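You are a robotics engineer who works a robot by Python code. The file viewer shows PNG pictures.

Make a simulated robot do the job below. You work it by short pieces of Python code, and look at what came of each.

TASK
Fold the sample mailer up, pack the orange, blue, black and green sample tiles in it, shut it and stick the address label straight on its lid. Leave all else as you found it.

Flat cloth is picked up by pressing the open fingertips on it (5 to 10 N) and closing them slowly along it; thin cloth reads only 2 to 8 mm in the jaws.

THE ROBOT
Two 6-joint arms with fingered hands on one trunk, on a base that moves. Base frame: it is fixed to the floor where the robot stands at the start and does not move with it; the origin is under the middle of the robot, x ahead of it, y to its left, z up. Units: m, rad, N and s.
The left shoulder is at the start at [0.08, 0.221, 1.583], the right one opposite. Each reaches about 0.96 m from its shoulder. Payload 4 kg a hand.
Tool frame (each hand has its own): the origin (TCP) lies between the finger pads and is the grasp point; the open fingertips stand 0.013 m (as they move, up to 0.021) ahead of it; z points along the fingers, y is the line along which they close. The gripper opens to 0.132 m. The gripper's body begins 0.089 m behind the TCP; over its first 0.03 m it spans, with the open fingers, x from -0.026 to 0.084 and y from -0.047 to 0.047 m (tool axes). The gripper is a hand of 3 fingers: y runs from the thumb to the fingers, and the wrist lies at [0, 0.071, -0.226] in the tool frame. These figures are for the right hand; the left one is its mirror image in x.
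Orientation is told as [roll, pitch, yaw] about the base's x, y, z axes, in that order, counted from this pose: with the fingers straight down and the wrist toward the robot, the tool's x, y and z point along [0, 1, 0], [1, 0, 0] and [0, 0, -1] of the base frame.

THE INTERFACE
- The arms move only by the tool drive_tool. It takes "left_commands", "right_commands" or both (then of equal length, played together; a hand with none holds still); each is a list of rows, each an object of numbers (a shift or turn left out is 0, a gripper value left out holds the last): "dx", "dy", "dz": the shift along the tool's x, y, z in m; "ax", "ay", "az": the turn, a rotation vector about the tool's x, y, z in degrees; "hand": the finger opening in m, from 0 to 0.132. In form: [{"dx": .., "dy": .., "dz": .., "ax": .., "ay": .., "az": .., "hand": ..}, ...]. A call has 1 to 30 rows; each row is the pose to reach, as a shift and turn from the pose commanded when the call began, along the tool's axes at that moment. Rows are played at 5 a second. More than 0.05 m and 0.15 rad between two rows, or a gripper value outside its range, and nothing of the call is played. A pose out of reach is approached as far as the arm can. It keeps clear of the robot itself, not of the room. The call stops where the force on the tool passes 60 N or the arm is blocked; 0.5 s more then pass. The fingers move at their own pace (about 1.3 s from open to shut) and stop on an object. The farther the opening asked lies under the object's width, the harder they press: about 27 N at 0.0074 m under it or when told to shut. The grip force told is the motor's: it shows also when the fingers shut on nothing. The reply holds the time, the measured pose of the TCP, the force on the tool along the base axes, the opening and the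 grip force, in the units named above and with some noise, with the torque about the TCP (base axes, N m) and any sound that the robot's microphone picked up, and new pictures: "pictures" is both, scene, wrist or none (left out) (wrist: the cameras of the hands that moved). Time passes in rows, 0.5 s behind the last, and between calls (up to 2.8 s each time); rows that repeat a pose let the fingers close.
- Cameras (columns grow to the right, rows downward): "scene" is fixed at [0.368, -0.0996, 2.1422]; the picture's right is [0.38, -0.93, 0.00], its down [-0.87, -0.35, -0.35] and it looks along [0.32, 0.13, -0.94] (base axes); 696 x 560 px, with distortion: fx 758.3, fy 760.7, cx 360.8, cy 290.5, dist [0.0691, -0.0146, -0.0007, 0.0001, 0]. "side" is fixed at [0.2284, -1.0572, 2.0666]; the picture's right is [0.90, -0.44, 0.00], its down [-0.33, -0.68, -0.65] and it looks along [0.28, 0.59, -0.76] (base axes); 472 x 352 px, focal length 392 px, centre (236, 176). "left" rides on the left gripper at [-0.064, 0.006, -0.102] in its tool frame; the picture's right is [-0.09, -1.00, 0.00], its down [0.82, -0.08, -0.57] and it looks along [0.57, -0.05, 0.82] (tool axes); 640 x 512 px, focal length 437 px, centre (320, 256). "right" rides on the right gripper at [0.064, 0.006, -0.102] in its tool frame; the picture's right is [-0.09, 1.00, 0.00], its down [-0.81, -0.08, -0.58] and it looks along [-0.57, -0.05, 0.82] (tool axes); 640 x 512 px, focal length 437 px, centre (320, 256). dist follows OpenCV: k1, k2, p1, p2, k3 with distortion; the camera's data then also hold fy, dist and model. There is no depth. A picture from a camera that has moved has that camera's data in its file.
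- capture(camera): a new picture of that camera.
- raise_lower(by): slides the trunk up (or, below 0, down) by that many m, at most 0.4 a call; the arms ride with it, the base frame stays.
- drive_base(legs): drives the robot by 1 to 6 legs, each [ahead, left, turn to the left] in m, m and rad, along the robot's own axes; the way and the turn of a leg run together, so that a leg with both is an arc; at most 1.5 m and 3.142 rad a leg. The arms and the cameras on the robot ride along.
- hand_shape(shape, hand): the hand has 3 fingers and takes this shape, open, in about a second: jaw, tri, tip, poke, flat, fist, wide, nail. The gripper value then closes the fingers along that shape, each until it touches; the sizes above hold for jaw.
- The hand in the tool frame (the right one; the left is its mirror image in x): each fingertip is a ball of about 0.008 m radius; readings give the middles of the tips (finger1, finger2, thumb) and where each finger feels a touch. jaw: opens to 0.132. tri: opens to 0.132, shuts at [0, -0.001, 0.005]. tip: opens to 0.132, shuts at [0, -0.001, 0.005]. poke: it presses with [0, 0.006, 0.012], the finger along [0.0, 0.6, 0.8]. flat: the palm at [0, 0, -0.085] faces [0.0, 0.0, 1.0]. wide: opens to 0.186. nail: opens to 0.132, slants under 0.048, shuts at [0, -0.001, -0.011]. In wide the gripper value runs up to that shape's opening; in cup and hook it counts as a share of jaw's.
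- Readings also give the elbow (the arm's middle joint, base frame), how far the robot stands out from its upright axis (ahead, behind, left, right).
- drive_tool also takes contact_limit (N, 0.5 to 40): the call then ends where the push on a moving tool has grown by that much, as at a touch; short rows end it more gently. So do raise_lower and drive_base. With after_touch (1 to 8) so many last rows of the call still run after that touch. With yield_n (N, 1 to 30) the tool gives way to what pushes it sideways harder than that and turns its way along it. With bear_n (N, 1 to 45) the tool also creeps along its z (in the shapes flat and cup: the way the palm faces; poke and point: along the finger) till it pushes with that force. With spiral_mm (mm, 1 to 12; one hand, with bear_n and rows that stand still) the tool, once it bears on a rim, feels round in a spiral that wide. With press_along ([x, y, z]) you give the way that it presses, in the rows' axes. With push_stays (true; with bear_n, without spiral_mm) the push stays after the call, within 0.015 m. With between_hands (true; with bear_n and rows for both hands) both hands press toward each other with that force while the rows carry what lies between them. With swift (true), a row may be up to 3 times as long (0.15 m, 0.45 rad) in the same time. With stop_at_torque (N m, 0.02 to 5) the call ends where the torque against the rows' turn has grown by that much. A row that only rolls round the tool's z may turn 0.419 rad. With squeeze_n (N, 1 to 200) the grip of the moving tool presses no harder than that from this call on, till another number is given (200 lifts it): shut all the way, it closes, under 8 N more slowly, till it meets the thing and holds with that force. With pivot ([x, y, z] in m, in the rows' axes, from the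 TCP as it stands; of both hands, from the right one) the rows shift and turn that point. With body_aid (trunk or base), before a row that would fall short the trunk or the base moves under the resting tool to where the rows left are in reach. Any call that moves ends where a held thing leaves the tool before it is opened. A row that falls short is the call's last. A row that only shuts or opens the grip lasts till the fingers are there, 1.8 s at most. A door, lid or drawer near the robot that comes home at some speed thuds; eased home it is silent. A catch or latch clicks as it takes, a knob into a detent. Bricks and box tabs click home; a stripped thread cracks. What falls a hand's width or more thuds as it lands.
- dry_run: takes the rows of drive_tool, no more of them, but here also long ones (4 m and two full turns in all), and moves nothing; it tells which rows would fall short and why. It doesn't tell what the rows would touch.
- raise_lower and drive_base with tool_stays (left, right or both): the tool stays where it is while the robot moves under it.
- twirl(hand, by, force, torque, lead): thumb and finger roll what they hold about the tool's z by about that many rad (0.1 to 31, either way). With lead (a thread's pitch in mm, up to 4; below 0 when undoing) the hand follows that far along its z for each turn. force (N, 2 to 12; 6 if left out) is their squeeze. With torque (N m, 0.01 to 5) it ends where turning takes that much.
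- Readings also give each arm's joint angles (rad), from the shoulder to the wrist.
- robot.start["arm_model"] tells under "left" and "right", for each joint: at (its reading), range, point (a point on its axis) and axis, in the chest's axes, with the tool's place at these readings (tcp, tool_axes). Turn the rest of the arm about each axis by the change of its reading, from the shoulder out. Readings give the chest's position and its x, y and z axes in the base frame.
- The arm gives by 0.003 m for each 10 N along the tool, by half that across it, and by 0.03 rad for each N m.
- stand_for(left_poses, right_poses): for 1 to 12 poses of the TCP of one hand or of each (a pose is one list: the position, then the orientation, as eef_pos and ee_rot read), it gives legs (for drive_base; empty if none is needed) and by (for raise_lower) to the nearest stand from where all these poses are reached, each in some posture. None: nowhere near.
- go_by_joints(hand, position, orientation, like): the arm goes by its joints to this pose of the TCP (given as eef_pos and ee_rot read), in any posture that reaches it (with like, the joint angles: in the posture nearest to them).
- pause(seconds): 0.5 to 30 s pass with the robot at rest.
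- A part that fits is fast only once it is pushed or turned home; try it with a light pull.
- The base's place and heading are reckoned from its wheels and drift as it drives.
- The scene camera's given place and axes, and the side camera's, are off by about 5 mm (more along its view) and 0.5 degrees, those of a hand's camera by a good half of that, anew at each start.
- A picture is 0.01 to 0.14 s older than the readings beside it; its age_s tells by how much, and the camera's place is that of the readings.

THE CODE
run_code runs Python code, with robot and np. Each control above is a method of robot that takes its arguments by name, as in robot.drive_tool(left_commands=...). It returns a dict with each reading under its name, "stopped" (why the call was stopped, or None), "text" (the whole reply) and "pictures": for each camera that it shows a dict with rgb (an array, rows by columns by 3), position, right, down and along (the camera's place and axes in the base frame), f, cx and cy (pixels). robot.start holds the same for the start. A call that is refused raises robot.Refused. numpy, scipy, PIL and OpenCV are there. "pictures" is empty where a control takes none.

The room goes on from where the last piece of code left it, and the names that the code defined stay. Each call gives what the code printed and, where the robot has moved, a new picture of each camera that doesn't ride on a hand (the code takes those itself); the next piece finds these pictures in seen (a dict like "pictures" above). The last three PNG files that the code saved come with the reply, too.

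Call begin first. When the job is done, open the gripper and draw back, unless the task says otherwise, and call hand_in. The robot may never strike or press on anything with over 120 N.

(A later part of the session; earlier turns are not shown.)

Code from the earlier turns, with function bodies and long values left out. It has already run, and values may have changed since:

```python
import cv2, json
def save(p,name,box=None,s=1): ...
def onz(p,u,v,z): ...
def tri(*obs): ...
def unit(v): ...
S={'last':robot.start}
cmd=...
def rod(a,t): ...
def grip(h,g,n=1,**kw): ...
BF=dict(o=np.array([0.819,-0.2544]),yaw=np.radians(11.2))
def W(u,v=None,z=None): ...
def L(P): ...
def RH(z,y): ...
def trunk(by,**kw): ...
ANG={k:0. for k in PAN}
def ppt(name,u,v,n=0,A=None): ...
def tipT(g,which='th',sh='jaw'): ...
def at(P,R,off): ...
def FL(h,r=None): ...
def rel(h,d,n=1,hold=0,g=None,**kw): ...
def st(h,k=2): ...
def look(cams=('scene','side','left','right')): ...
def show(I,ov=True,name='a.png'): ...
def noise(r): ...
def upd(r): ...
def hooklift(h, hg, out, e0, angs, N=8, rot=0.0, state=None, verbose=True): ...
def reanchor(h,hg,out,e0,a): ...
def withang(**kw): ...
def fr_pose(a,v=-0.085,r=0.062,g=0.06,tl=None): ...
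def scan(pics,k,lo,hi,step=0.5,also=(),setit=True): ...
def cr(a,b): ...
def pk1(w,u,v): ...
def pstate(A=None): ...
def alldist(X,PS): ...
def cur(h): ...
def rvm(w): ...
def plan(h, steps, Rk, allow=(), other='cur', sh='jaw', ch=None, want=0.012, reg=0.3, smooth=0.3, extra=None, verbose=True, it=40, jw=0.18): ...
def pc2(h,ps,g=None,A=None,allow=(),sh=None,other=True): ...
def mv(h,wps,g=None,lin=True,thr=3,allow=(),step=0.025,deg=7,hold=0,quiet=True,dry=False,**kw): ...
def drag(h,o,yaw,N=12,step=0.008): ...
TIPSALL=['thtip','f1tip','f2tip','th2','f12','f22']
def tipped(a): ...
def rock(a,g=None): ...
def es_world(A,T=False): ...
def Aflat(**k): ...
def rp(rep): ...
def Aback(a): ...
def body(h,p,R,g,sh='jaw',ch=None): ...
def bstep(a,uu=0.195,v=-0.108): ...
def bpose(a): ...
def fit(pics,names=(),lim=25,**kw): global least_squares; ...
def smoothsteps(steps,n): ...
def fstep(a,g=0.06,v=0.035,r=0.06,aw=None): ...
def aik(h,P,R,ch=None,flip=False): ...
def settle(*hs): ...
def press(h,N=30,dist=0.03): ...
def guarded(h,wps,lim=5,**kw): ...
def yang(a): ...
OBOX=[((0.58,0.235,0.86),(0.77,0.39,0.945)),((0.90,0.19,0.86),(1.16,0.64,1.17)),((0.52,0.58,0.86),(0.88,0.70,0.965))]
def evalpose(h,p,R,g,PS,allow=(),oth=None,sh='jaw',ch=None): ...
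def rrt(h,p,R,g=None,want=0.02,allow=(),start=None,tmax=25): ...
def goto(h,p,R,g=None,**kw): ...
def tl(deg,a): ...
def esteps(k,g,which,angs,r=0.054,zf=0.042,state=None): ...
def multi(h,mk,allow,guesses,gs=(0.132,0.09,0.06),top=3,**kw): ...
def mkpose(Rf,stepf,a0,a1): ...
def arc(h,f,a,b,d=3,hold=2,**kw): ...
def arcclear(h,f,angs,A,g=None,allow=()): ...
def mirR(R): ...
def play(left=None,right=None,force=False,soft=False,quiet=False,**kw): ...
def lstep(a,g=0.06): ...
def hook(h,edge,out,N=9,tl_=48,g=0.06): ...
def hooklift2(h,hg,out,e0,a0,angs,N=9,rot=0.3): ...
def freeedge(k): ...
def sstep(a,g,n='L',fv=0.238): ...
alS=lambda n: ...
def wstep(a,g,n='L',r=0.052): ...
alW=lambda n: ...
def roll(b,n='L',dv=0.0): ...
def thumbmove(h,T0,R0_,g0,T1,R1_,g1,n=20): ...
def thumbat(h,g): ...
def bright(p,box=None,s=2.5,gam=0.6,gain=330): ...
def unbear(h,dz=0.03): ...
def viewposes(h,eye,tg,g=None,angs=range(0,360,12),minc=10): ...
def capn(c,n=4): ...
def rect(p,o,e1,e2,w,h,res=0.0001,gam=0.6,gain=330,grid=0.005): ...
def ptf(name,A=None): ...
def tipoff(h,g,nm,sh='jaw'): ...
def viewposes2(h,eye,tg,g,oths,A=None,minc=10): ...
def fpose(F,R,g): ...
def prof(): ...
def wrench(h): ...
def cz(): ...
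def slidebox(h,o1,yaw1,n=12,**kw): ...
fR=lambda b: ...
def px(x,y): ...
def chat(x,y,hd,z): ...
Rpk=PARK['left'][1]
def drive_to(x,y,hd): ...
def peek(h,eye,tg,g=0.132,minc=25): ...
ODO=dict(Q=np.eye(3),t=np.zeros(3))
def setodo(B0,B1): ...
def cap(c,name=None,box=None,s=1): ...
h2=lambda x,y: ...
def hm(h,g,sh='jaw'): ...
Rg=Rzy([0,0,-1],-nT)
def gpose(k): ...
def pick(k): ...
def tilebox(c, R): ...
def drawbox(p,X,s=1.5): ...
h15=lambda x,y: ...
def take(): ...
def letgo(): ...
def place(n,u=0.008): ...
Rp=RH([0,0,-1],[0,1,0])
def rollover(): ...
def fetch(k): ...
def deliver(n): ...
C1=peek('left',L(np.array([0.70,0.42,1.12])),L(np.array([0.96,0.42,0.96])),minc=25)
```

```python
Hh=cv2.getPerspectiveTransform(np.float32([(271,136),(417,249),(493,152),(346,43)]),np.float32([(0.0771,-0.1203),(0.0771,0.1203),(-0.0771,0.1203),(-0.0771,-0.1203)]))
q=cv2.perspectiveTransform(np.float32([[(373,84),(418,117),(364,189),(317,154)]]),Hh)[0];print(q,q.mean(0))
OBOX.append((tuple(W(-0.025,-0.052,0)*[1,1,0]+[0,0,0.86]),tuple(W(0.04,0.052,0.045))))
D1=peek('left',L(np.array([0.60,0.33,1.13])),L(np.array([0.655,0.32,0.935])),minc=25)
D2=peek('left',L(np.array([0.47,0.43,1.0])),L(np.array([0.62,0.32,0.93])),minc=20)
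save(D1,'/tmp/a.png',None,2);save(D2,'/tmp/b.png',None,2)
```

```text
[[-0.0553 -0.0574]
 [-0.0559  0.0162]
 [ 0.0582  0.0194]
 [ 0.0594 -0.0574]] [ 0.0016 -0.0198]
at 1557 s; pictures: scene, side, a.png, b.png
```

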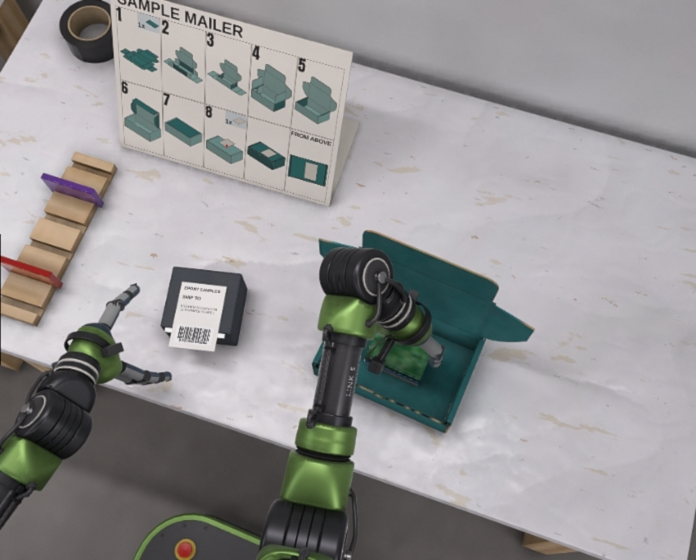

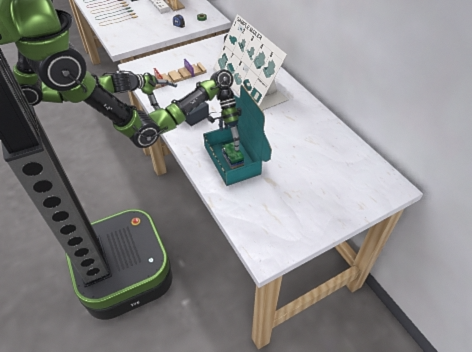

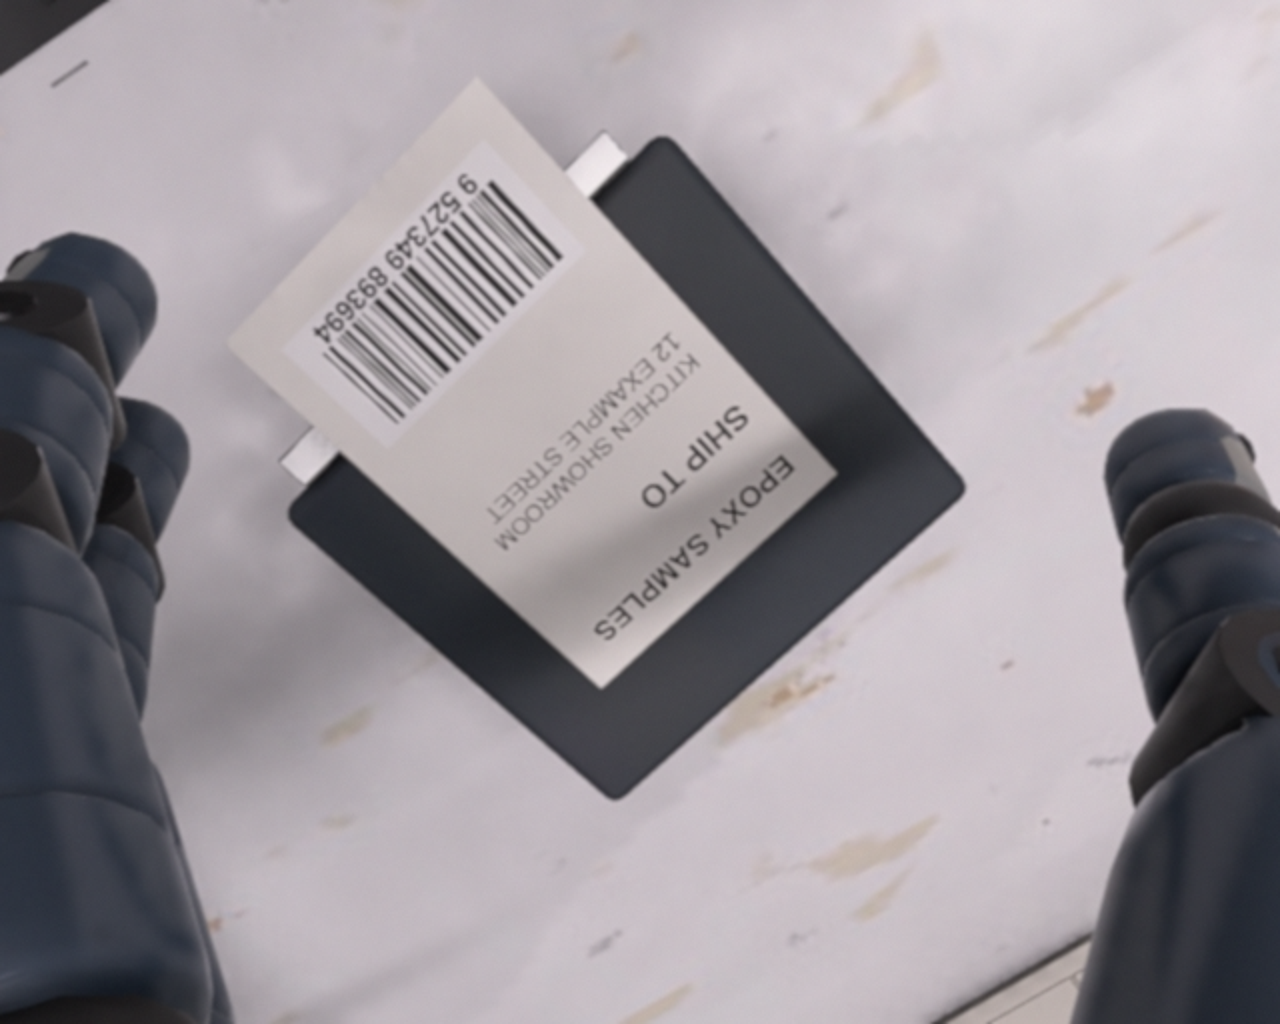

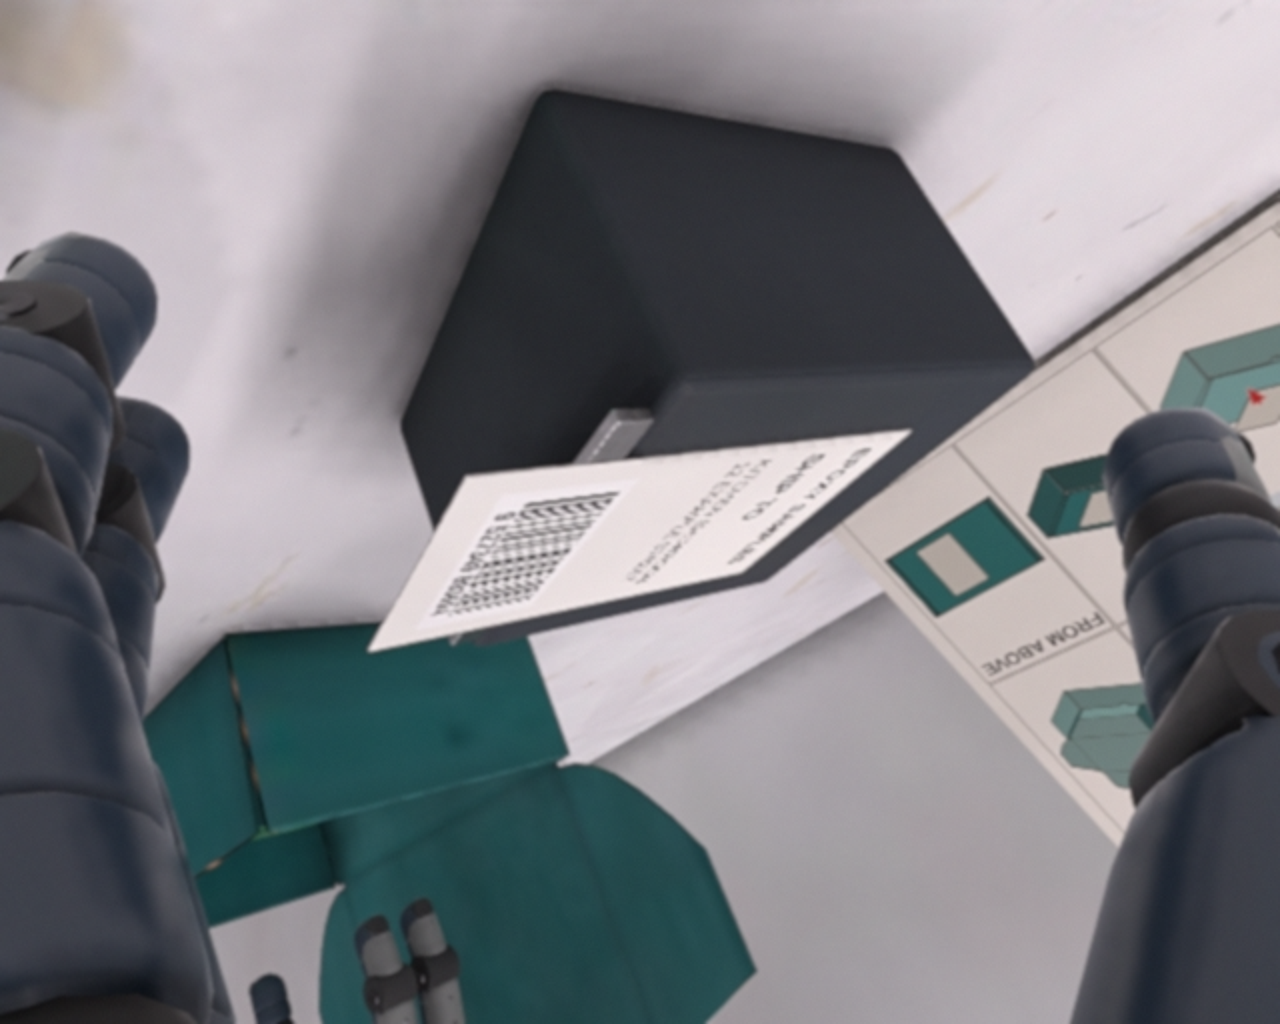

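```python
a=[(477,76),(228,344),(602,690),(838,473),(605,130),(278,462)];b=[(466,476),(369,652),(742,575),(912,430),(611,411),(451,643)]
X=[tri((D1,*h2(*i)),(D2,*h2(*j))) for i,j in zip(a,b)]
for x in X: print(x)
LB=np.array([x[0] for x in X]);e=(LB[2]+LB[3]-LB[0]-LB[1])/2
print('len',np.linalg.norm(e),'w',np.linalg.norm(LB[0]-LB[1]),np.linalg.norm(LB[2]-LB[3]),'yaw',np.degrees(np.arctan2(e[1],e[0])),'overhang',((LB[4]+LB[5])/2-(LB[0]+LB[1])/2)@unit(e))
print([onz(D1,*h2(*c),LB[2][2]).round(4) for c in [(665,132),(285,513),(615,803),(968,488)]])
```

```text
(array([0.5652, 0.3298, 0.9362]), [0.0004, 0.0004])
(array([0.5868, 0.259 , 0.937 ]), [0.001, 0.001])
(array([0.6938, 0.2907, 0.938 ]), [0.0004, 0.0004])
(array([0.6726, 0.3625, 0.9368]), [0.0002, 0.0002])
(array([0.5846, 0.348 , 0.9332]), [0.0006, 0.0006])
(array([0.6128, 0.2541, 0.9353]), [0.0004, 0.0004])
len 0.11192511335005931 w 0.07399486624810027 0.07483721520240162 yaw 16.703046530871664 overhang 0.023610037238800938
[array([0.591 , 0.3587, 0.938 ]), array([0.6232, 0.2506, 0.938 ]), array([0.7227, 0.2798, 0.938 ]), array([0.6899, 0.3881, 0.938 ])]
at 1557 s; pictures: none, as the robot has not moved
```

```python
LBroom=(LB-ODO['t'])@ODO['Q']
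goto('left',np.array([0.62,0.45,1.10]),Rpk,0.132)
mv('right',rollover()[::-1][:4],deg=7);settle('right')
goto('right',np.array([0.62,-0.13,1.10]),Rpk,0.132)
I=look(('scene','side'));fit(list(I.values()),['back']);BF0=dict(o=BF['o'].copy(),yaw=BF['yaw'])
drive_to(0.085,-0.02,-0.017);trunk(0.05)
P1=peek('right',(-0.22,-0.16,0.28),(0.03,0,0.10))
P3=peek('left',(-0.22,0.16,0.28),(0.03,0,0.10))
fit([P1,P3],['back'],search=(0.02,0.012,0.008,0.005,0.003));fit([P1,P3],['back'],search=(0.004,0.003))
show(dict(a=P1,c=P3),name='/tmp/a.png')
```

```text
fit n [236, 281] med 0.58 o [ 0.705  -0.0171] yaw -1.27 {'back': (87.8, np.int64(9))}
[0.0803, -0.0243, -0.016] None [0.0826, -0.0258, 1.5006]
[0.0837, -0.0241, 1.5521] None
fit n [105, 140] med 0.57 o [ 0.7033 -0.0218] yaw -1.05 {'back': (88.2, np.int64(0))}
fit n [105, 140] med 0.55 o [ 0.7033 -0.0218] yaw -1.04 {'back': (88.2, np.int64(0))}
at 1586 s; pictures: scene, side, a.png
```

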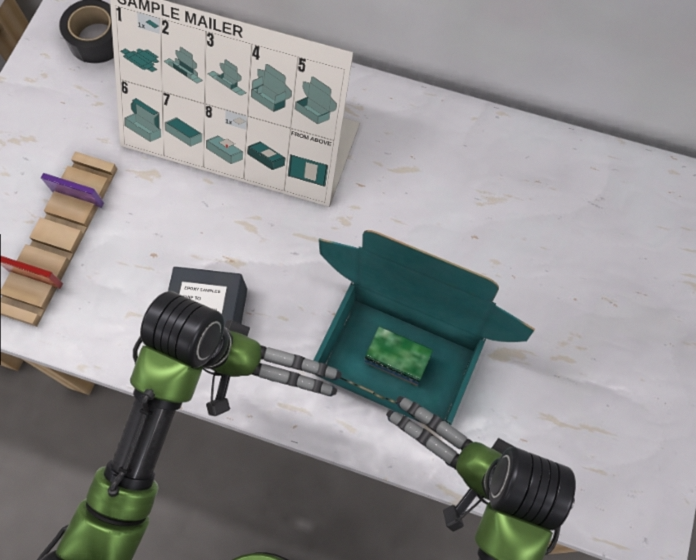

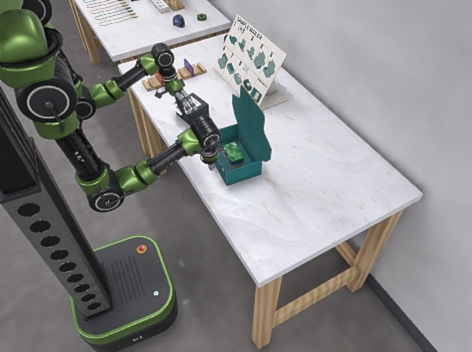

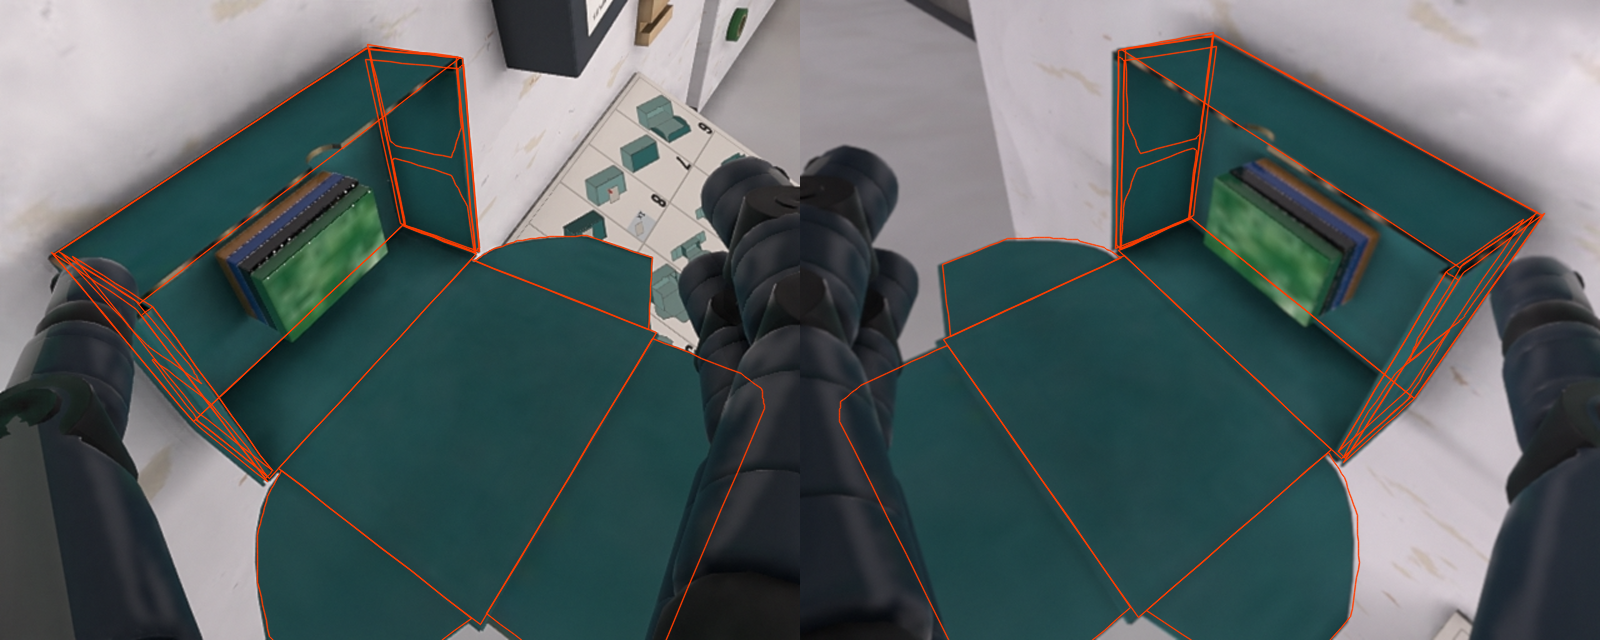

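```python
setodo(BF0,BF);OBOX[3]=(tuple(W(-0.025,-0.055,0)),tuple(W(0.04,0.055,0.045)))
OBOX[3]=(tuple(np.minimum(*map(np.array,OBOX[3]))),tuple(np.maximum(*map(np.array,OBOX[3]))))
ANG.update(wingL=0.,wingR=0.,lid=0.,tuck=0.)
def holdposes(h,v,uf=0.338,A=None):
    P=ppt('tuck',uf,v,0,A);n=ppt('tuck',uf,v,1,A)-P;up=ppt('tuck',uf+1,v,0,A)-P;out=[]
    for sy in (1,-1):
        for t in range(-70,71,10):
            z=-up*np.cos(np.radians(t))+np.array([0,1,0])*np.sin(np.radians(t));R=RH(z,n*sy);p=at(P,R,[0,0,0.004])
            d,w,q,mg=evalpose(h,p,R,0.03,pstate(A),[(['tuck'],TIPSALL,0.03)])
            if mg.min()>0.05 and w[0]>2: out.append((sy,t,w,round(mg.min(),2),int(mg.argmin()),p,R))
    return out
for o in holdposes('right',0.04): print(o[:5])
```

```text
(1, -20, (27.4, 'tuck', 'th1'), np.float64(0.31), 3)
(1, -10, (27.4, 'tuck', 'th1'), np.float64(0.33), 6)
(1, 0, (27.4, 'tuck', 'th1'), np.float64(0.32), 6)
(1, 10, (27.4, 'tuck', 'th1'), np.float64(0.32), 6)
(1, 20, (27.4, 'tuck', 'th1'), np.float64(0.32), 6)
(1, 30, (9.2, 'tuck', 'cam'), np.float64(0.3), 6)
at 1586 s; pictures: none, as the robot has not moved
```

```python
ho=[o for o in holdposes('right',0.035) if o[0]==1 and o[1]==10][0];phd,Rhd=ho[5:]
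def gsteps(k,g,which,angs,uf=0.240,r=0.052):
    s=1 if k[-1]=='L' else -1
    return [(ppt(k,uf,s*(0.1088+r),-0.009,withang(**{k:a})),tipT(g,which),g,withang(**{k:max(a,ANG[k])})) for a in angs]
alG=lambda k:[([k],['thtip'],0.03),([k],['th2'],0.016),([k],['th1'],0.008)]
gu=[[RH([-0.29,-0.66,-0.69],[-0.81,-0.22,0.55]),RH([0,-0.89,-0.46],[-0.22,-0.45,0.87])],[RH([0,-1,-0.2],[-0.5,0,1]),RH([0.6,-0.8,-0.2],[0,0,1])],[RH([0,-1,0],[-1,0,0.3]),RH([0.7,-0.7,0],[0,0,1])],[RH([0,-0.7,-0.7],[-1,0,0]),RH([0.7,-0.7,-0.3],[0,0,1])]]
res=multi('left',lambda g:gsteps('wingL',g,'th',np.linspace(-14,134,11)),alG('wingL'),gu,gs=(0.132,0.09),want=0.016,other=(phd,Rhd,0.0))
c,g,Rf,rep=res[0];rp(rep)
```

```text
cost 0.01 g 0.090 worst (16.4, 'wingL', 'th2', 1) joint (0.35, 3) [(array([-0.22, -0.76, -0.61]), array([-0.65, -0.35,  0.68])), (array([-0.13, -0.84, -0.53]), array([-0.45, -0.43,  0.79]))]
cost 0.04 g 0.090 worst (15.3, 'wingL', 'th1', 1) joint (0.18, 3) [(array([-0.08, -0.94, -0.33]), array([-0.51, -0.25,  0.82])), (array([ 0.36, -0.93,  0.01]), array([0.03, 0.03, 1.  ]))]
cost 0.05 g 0.132 worst (14.8, 'wingL', 'th1', 1) joint (0.18, 3) [(array([-0.52, -0.4 , -0.76]), array([-0.75, -0.22,  0.63])), (array([-0.41, -0.81, -0.41]), array([-0.35, -0.27,  0.9 ]))]
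[(27.4, 'wingL', 'th1', 0.35, 3), (16.4, 'wingL', 'th2', 0.48, 3), (17.4, 'wingL', 'th2', 0.58, 5), (18.2, 'wingL', 'th2', 0.54, 5), (18.9, 'wingL', 'th2', 0.51, 5), (19.3, 'wingL', 'th2', 0.49, 5), (19.5, 'wingL', 'th2', 0.48, 5), (19.4, 'wingL', 'th2', 0.47, 5), (19.0, 'wingL', 'th2', 0.48, 5), (18.4, 'wingL', 'th2', 0.49, 5), (17.6, 'wingL', 'th2', 0.5, 5)]
at 1586 s; pictures: none, as the robot has not moved
```

```python
fG=mkpose(Rf,lambda a,g=g:gsteps('wingL',g,'th',[a])[0],-14,134);gG=g
print(arcclear('left',fG,range(55,80,5),withang(wingL=88),g))
def holdtop(h,p,R):
    goto(h,p-R[:,2]*0.06,R,0.04)
    mv(h,[(p,R)],allow=[(['tuck'],TIPSALL,0.03)],step=0.015,hold=1);settle(h)
    grip(h,0.012,2,quiet=True);grip(h,0.0,3,squeeze_n=200);st(h)
holdtop('right',phd,Rhd)
goto('left',*fG(-14),gG)
I=look();fit([I['scene'],I['side'],I['left']],['back','lid']);show(I,name='/tmp/a.png')
```

```text
(11.6, 'wingL', 'thtip', 4)
  right L [0.0849 0.037  0.2701] F [-0.1 -0.1  0.3] gap 0.0014 g 27.0 q [-0.39  0.69  1.19 -0.12 -1.21 -2.68]
  tip [0.0923 0.0379 0.2661] F [-0.1 -0.1  0.3] touch [[0.0819, 0.0256, 0.2631], [0.0829, 0.0499, 0.2678], [0.0858, 0.0375, 0.2664]]  []
fit n [206, 338, 79] med 0.94 o [ 0.7057 -0.0227] yaw -1.7 {'back': (86.6, np.int64(12)), 'lid': (1.4, np.int64(11))}
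at 1609 s; pictures: scene, side, a.png
```

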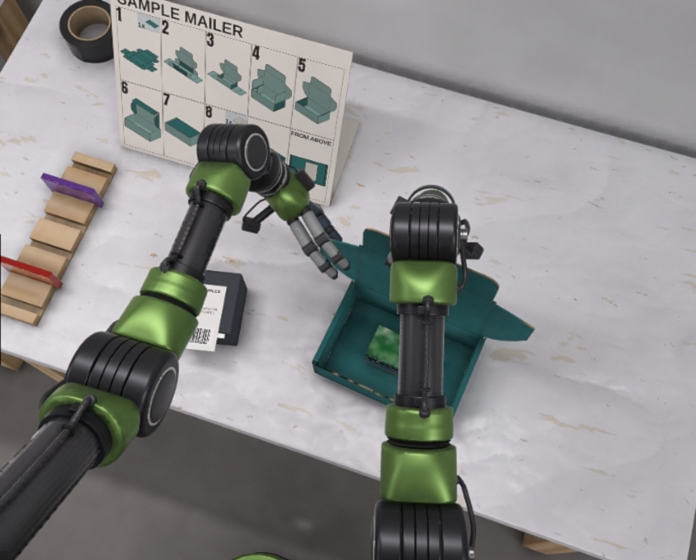

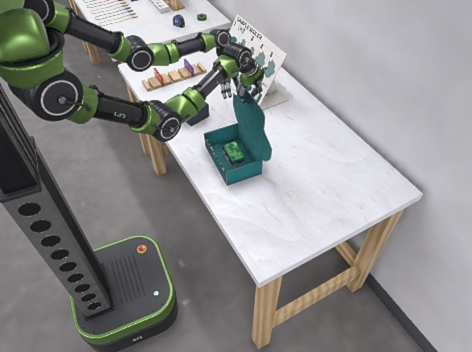

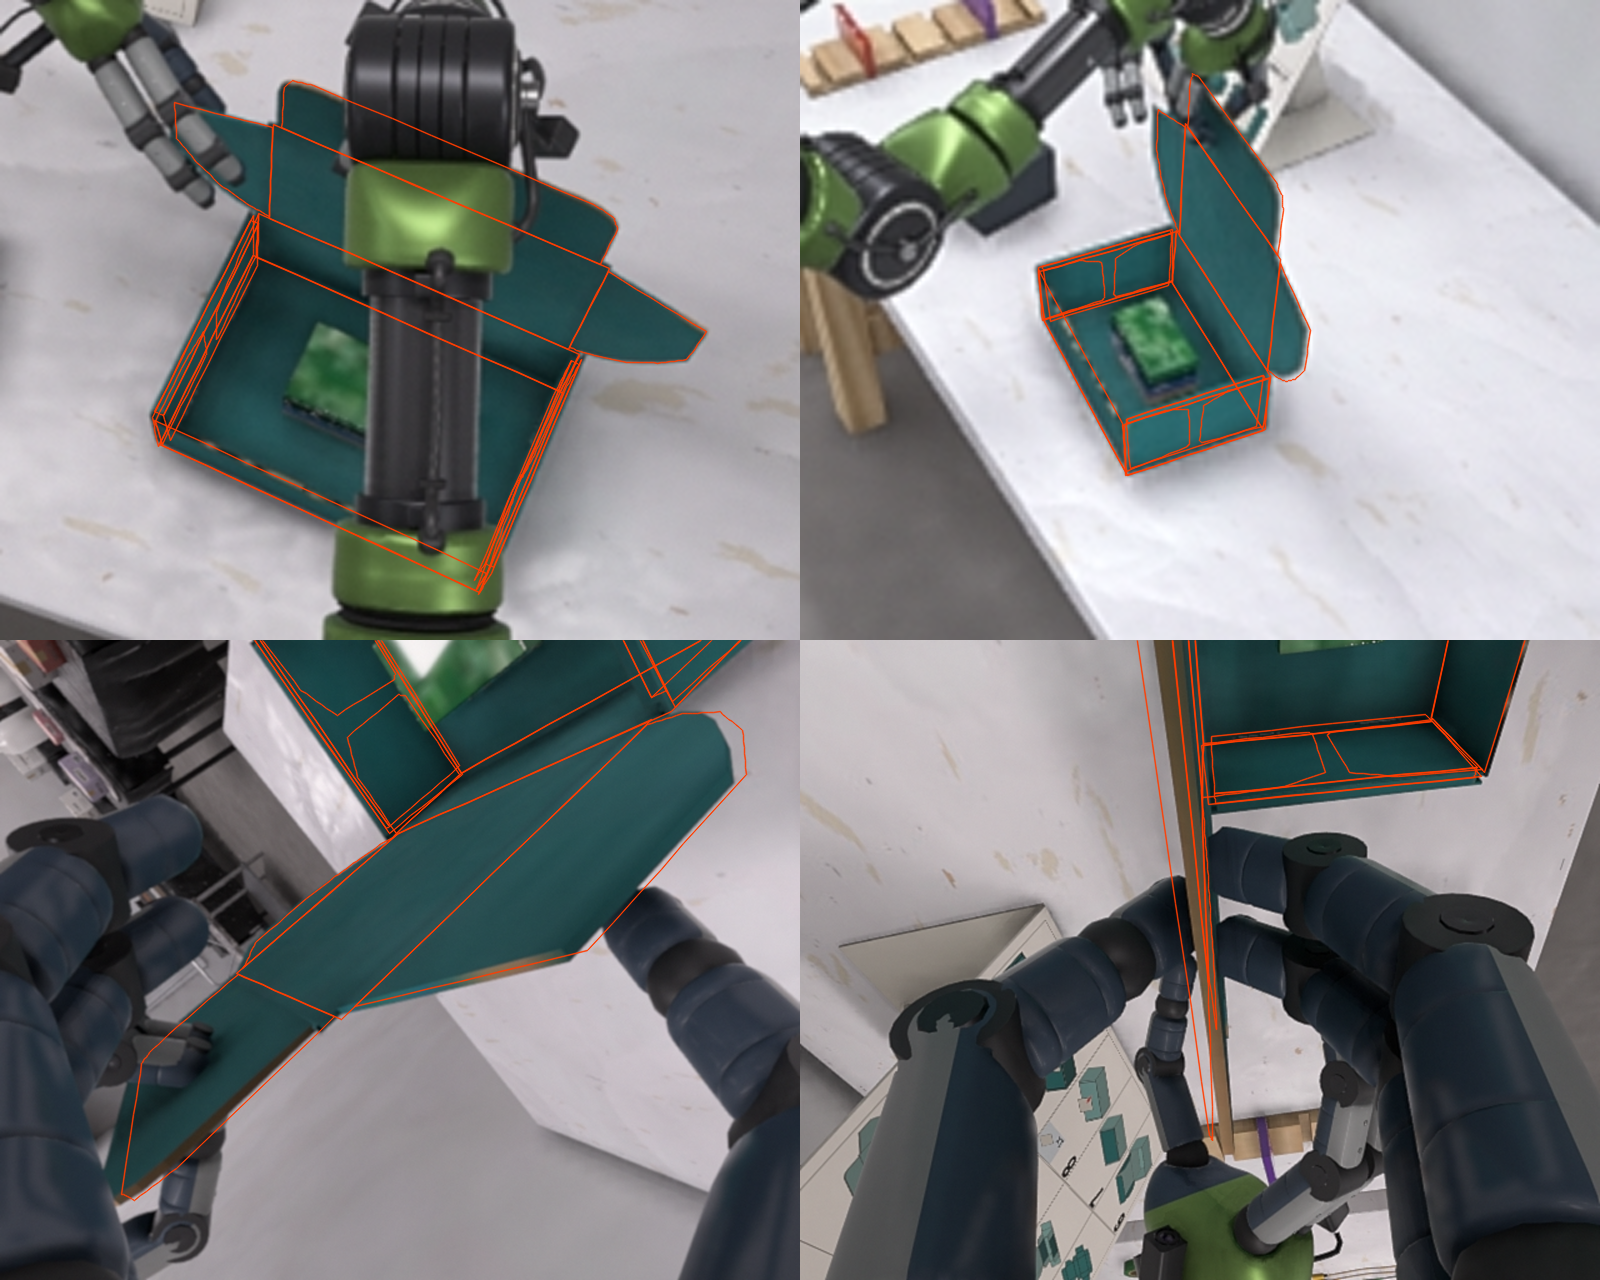

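```python
BF['o']=np.array([0.7036,-0.0218]);BF['yaw']=np.radians(-1.15);ANG.update(back=88,lid=0)
for a,b in((-14,30),(30,60),(60,90),(90,110),(110,124)):
    arc('left',fG,a,b,3);print(b,FL('right'),end='');st('left')
ANG['wingL']=124;I=look();show(I,name='/tmp/b.png')
arc('left',fG,124,62,4);st('left')
ANG['wingL']=85;I=look();scan([I['left'],I['right'],I['scene']],'wingL',65,110);show(I,name='/tmp/a.png')
```

```text
30 [-1.7 -0.8  0.1]  tip [0.0635 0.1589 0.1678] F [ 1.5  1.3 -0.2] touch [None, None, [0.0566, 0.1577, 0.1671]]  []
60 [-1.6 -2.5 -0.5]  tip [0.0406 0.1463 0.1691] F [1.1 2.9 0.1] touch [None, None, [0.0348, 0.1428, 0.1696]]  []
90 [-0.6 -3.3 -0.2]  tip [0.0275 0.1204 0.1686] F [ 0.   3.2 -0.5] touch [None, None, [0.0253, 0.114, 0.1695]]  []
110 [-0.2 -3.5 -0.2]  tip [0.0282 0.1009 0.1691] F [-0.1  3.3  0.5] touch [None, None, [0.0341, 0.0939, 0.1631]]  []
124 [ 0.8 -3.8 -0.2]  tip [0.0324 0.0893 0.1677] F [-1.2  3.6  0.9] touch [None, None, [0.0388, 0.0834, 0.1595]]  []
  tip [0.0404 0.142  0.169 ] F [ 0.4 -0.  -0.4] touch [None, None, None]  []
scan wingL 96.0 [(73.0, 0.03), (96.5, 0.09), (109.0, 0.04)]
at 1626 s; pictures: scene, side, b.png, a.png
```

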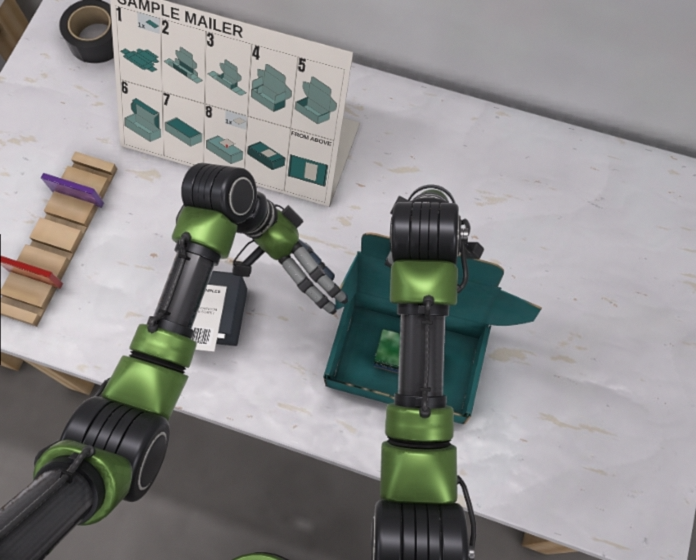

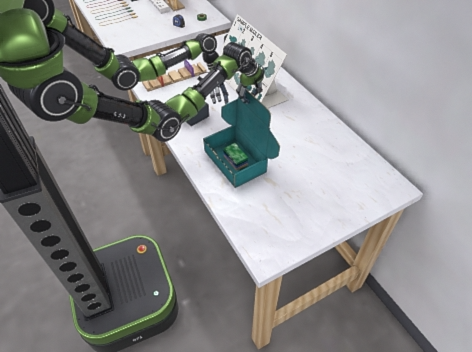

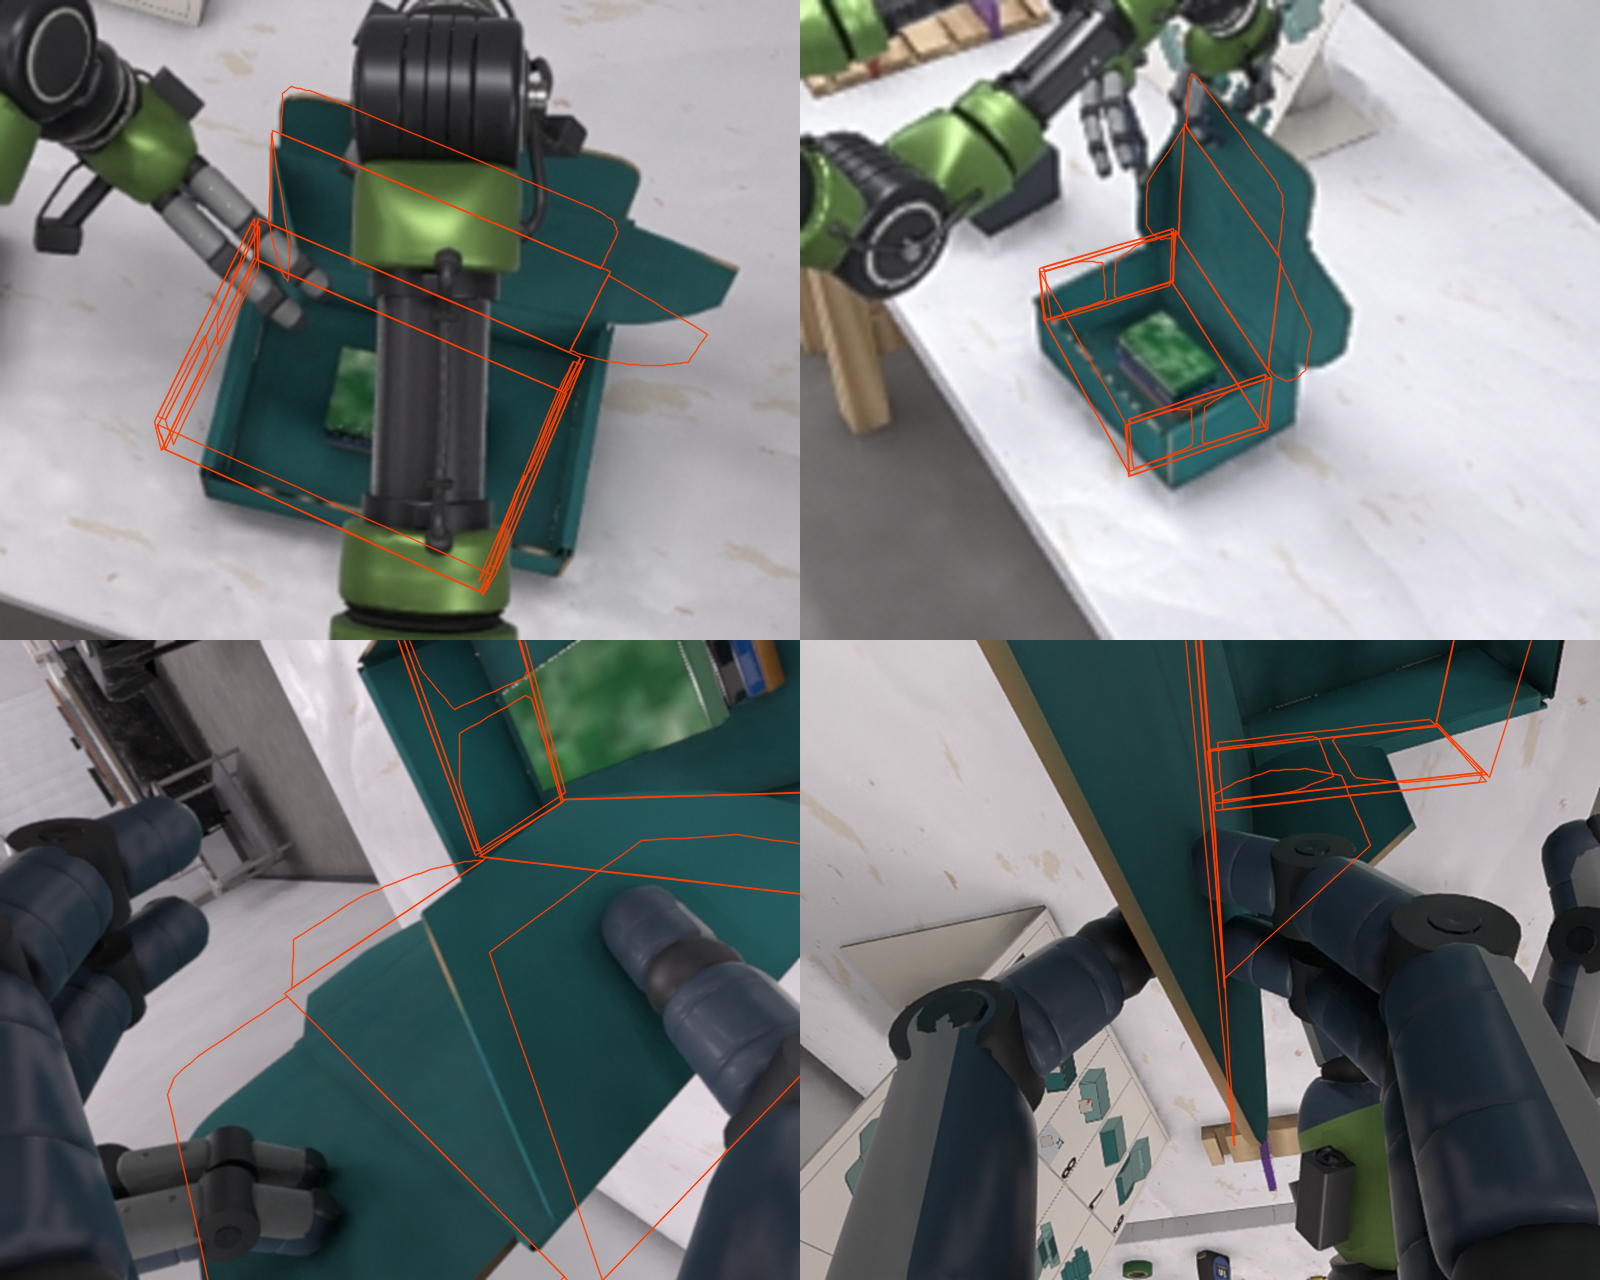

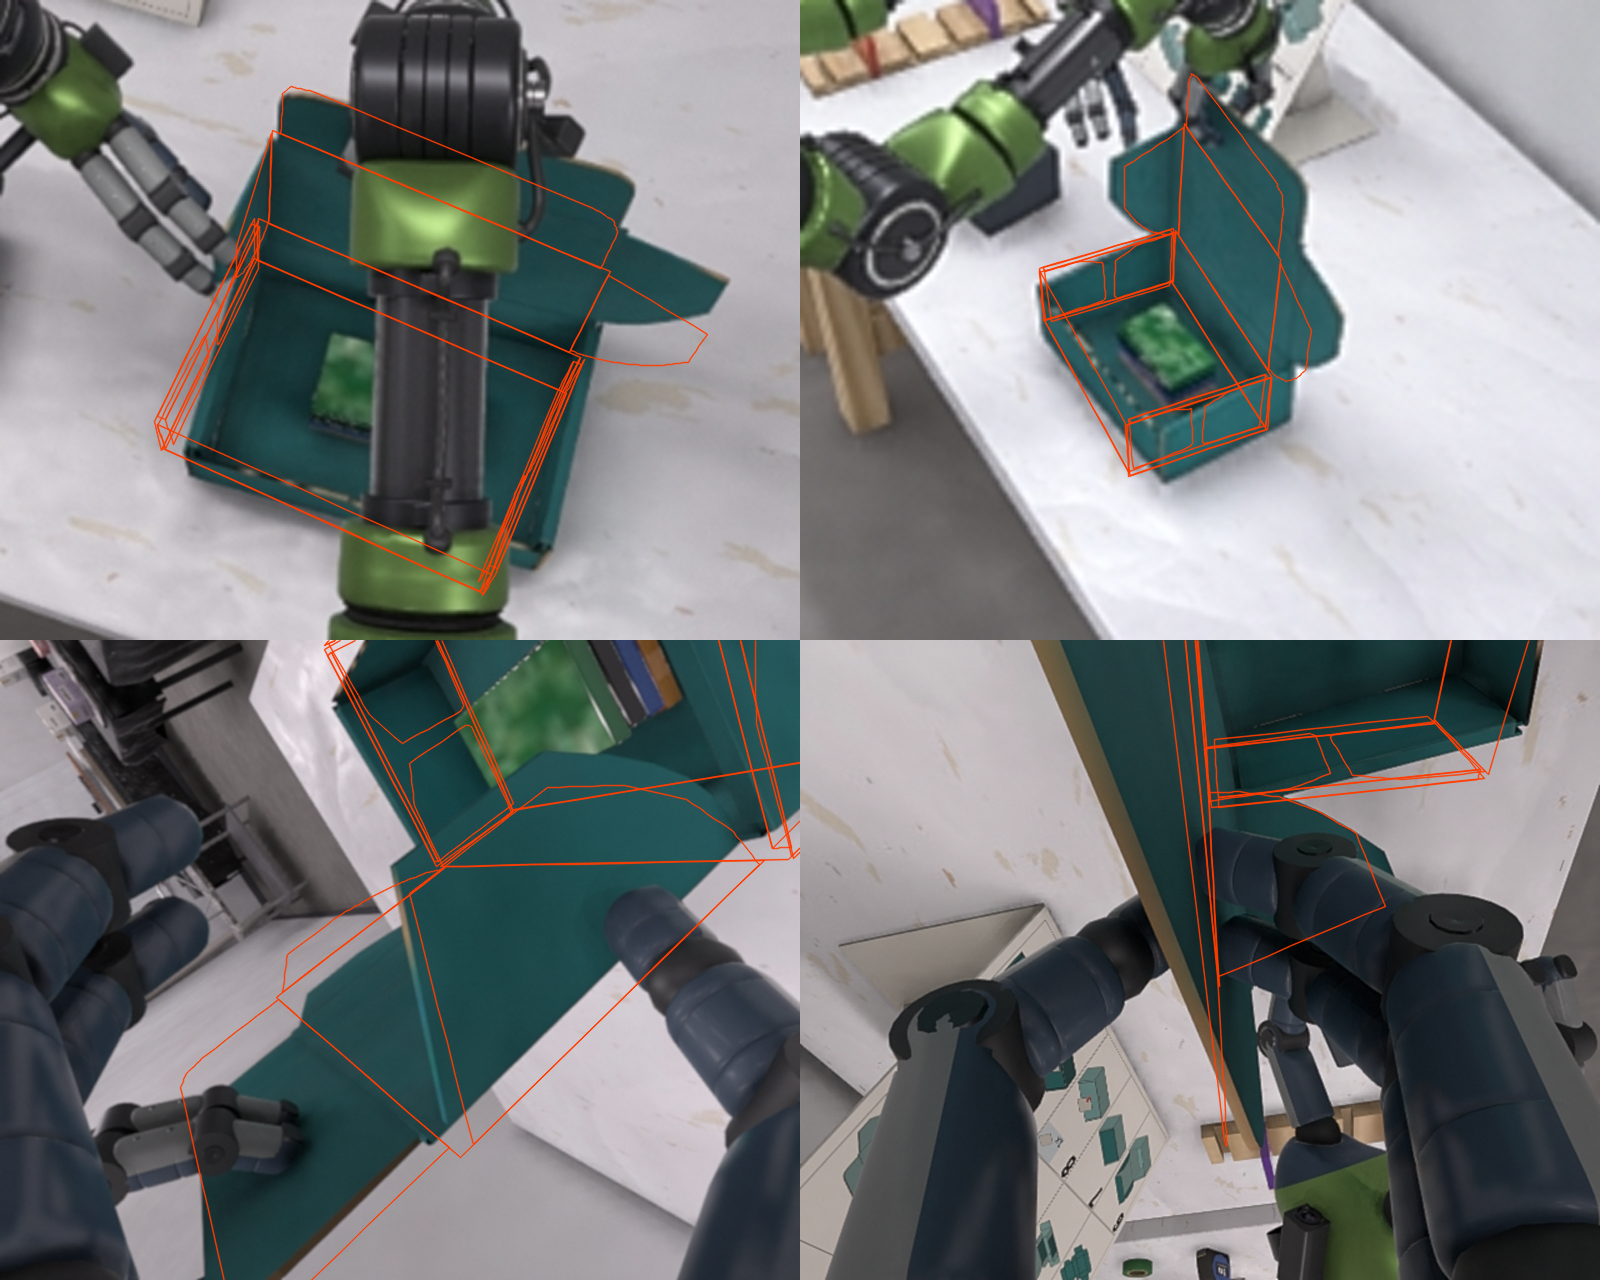

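```python
rel('left',[0.0,0.025,0.0],2,1);settle('left')
grip('right',0.04,2,quiet=True);settle('right');st('right')
mv('right',[(cmd['right'][0]-cmd['right'][1][:,2]*0.06,cmd['right'][1])],allow=[(['tuck'],None,0.03)]);settle('right')
piv=W(0.083,0.037,0)[:2];dy=np.radians(11);Q=rod([0,0,1],dy)[:2,:2];BF['o']=piv+Q@(BF['o']-piv)+[0,-0.008];BF['yaw']+=dy;ANG['wingL']=70
I=look();fit([I['scene'],I['side']],['back','lid'],search=(0.02,0.012,0.008,0.005,0.003));fit(list(I.values()),['back','lid','wingL'],search=(0.008,0.005,0.003));show(I,name='/tmp/a.png')
```

```text
tip [0.1139 0.0385 0.2654] F [0.4 0.2 0.2] touch [None, None, None]  []
fit n [174, 304] med 0.5 o [ 0.7104 -0.0342] yaw 7.05 {'back': (86.8, np.int64(9)), 'lid': (0.4, np.int64(5))}
fit n [162, 320, 137, 53] med 0.51 o [ 0.7111 -0.0331] yaw 7.05 {'back': (87.4, np.int64(14)), 'lid': (0.8, np.int64(22)), 'wingL': (78.0, np.int64(62))}
at 1632 s; pictures: scene, side, a.png
```

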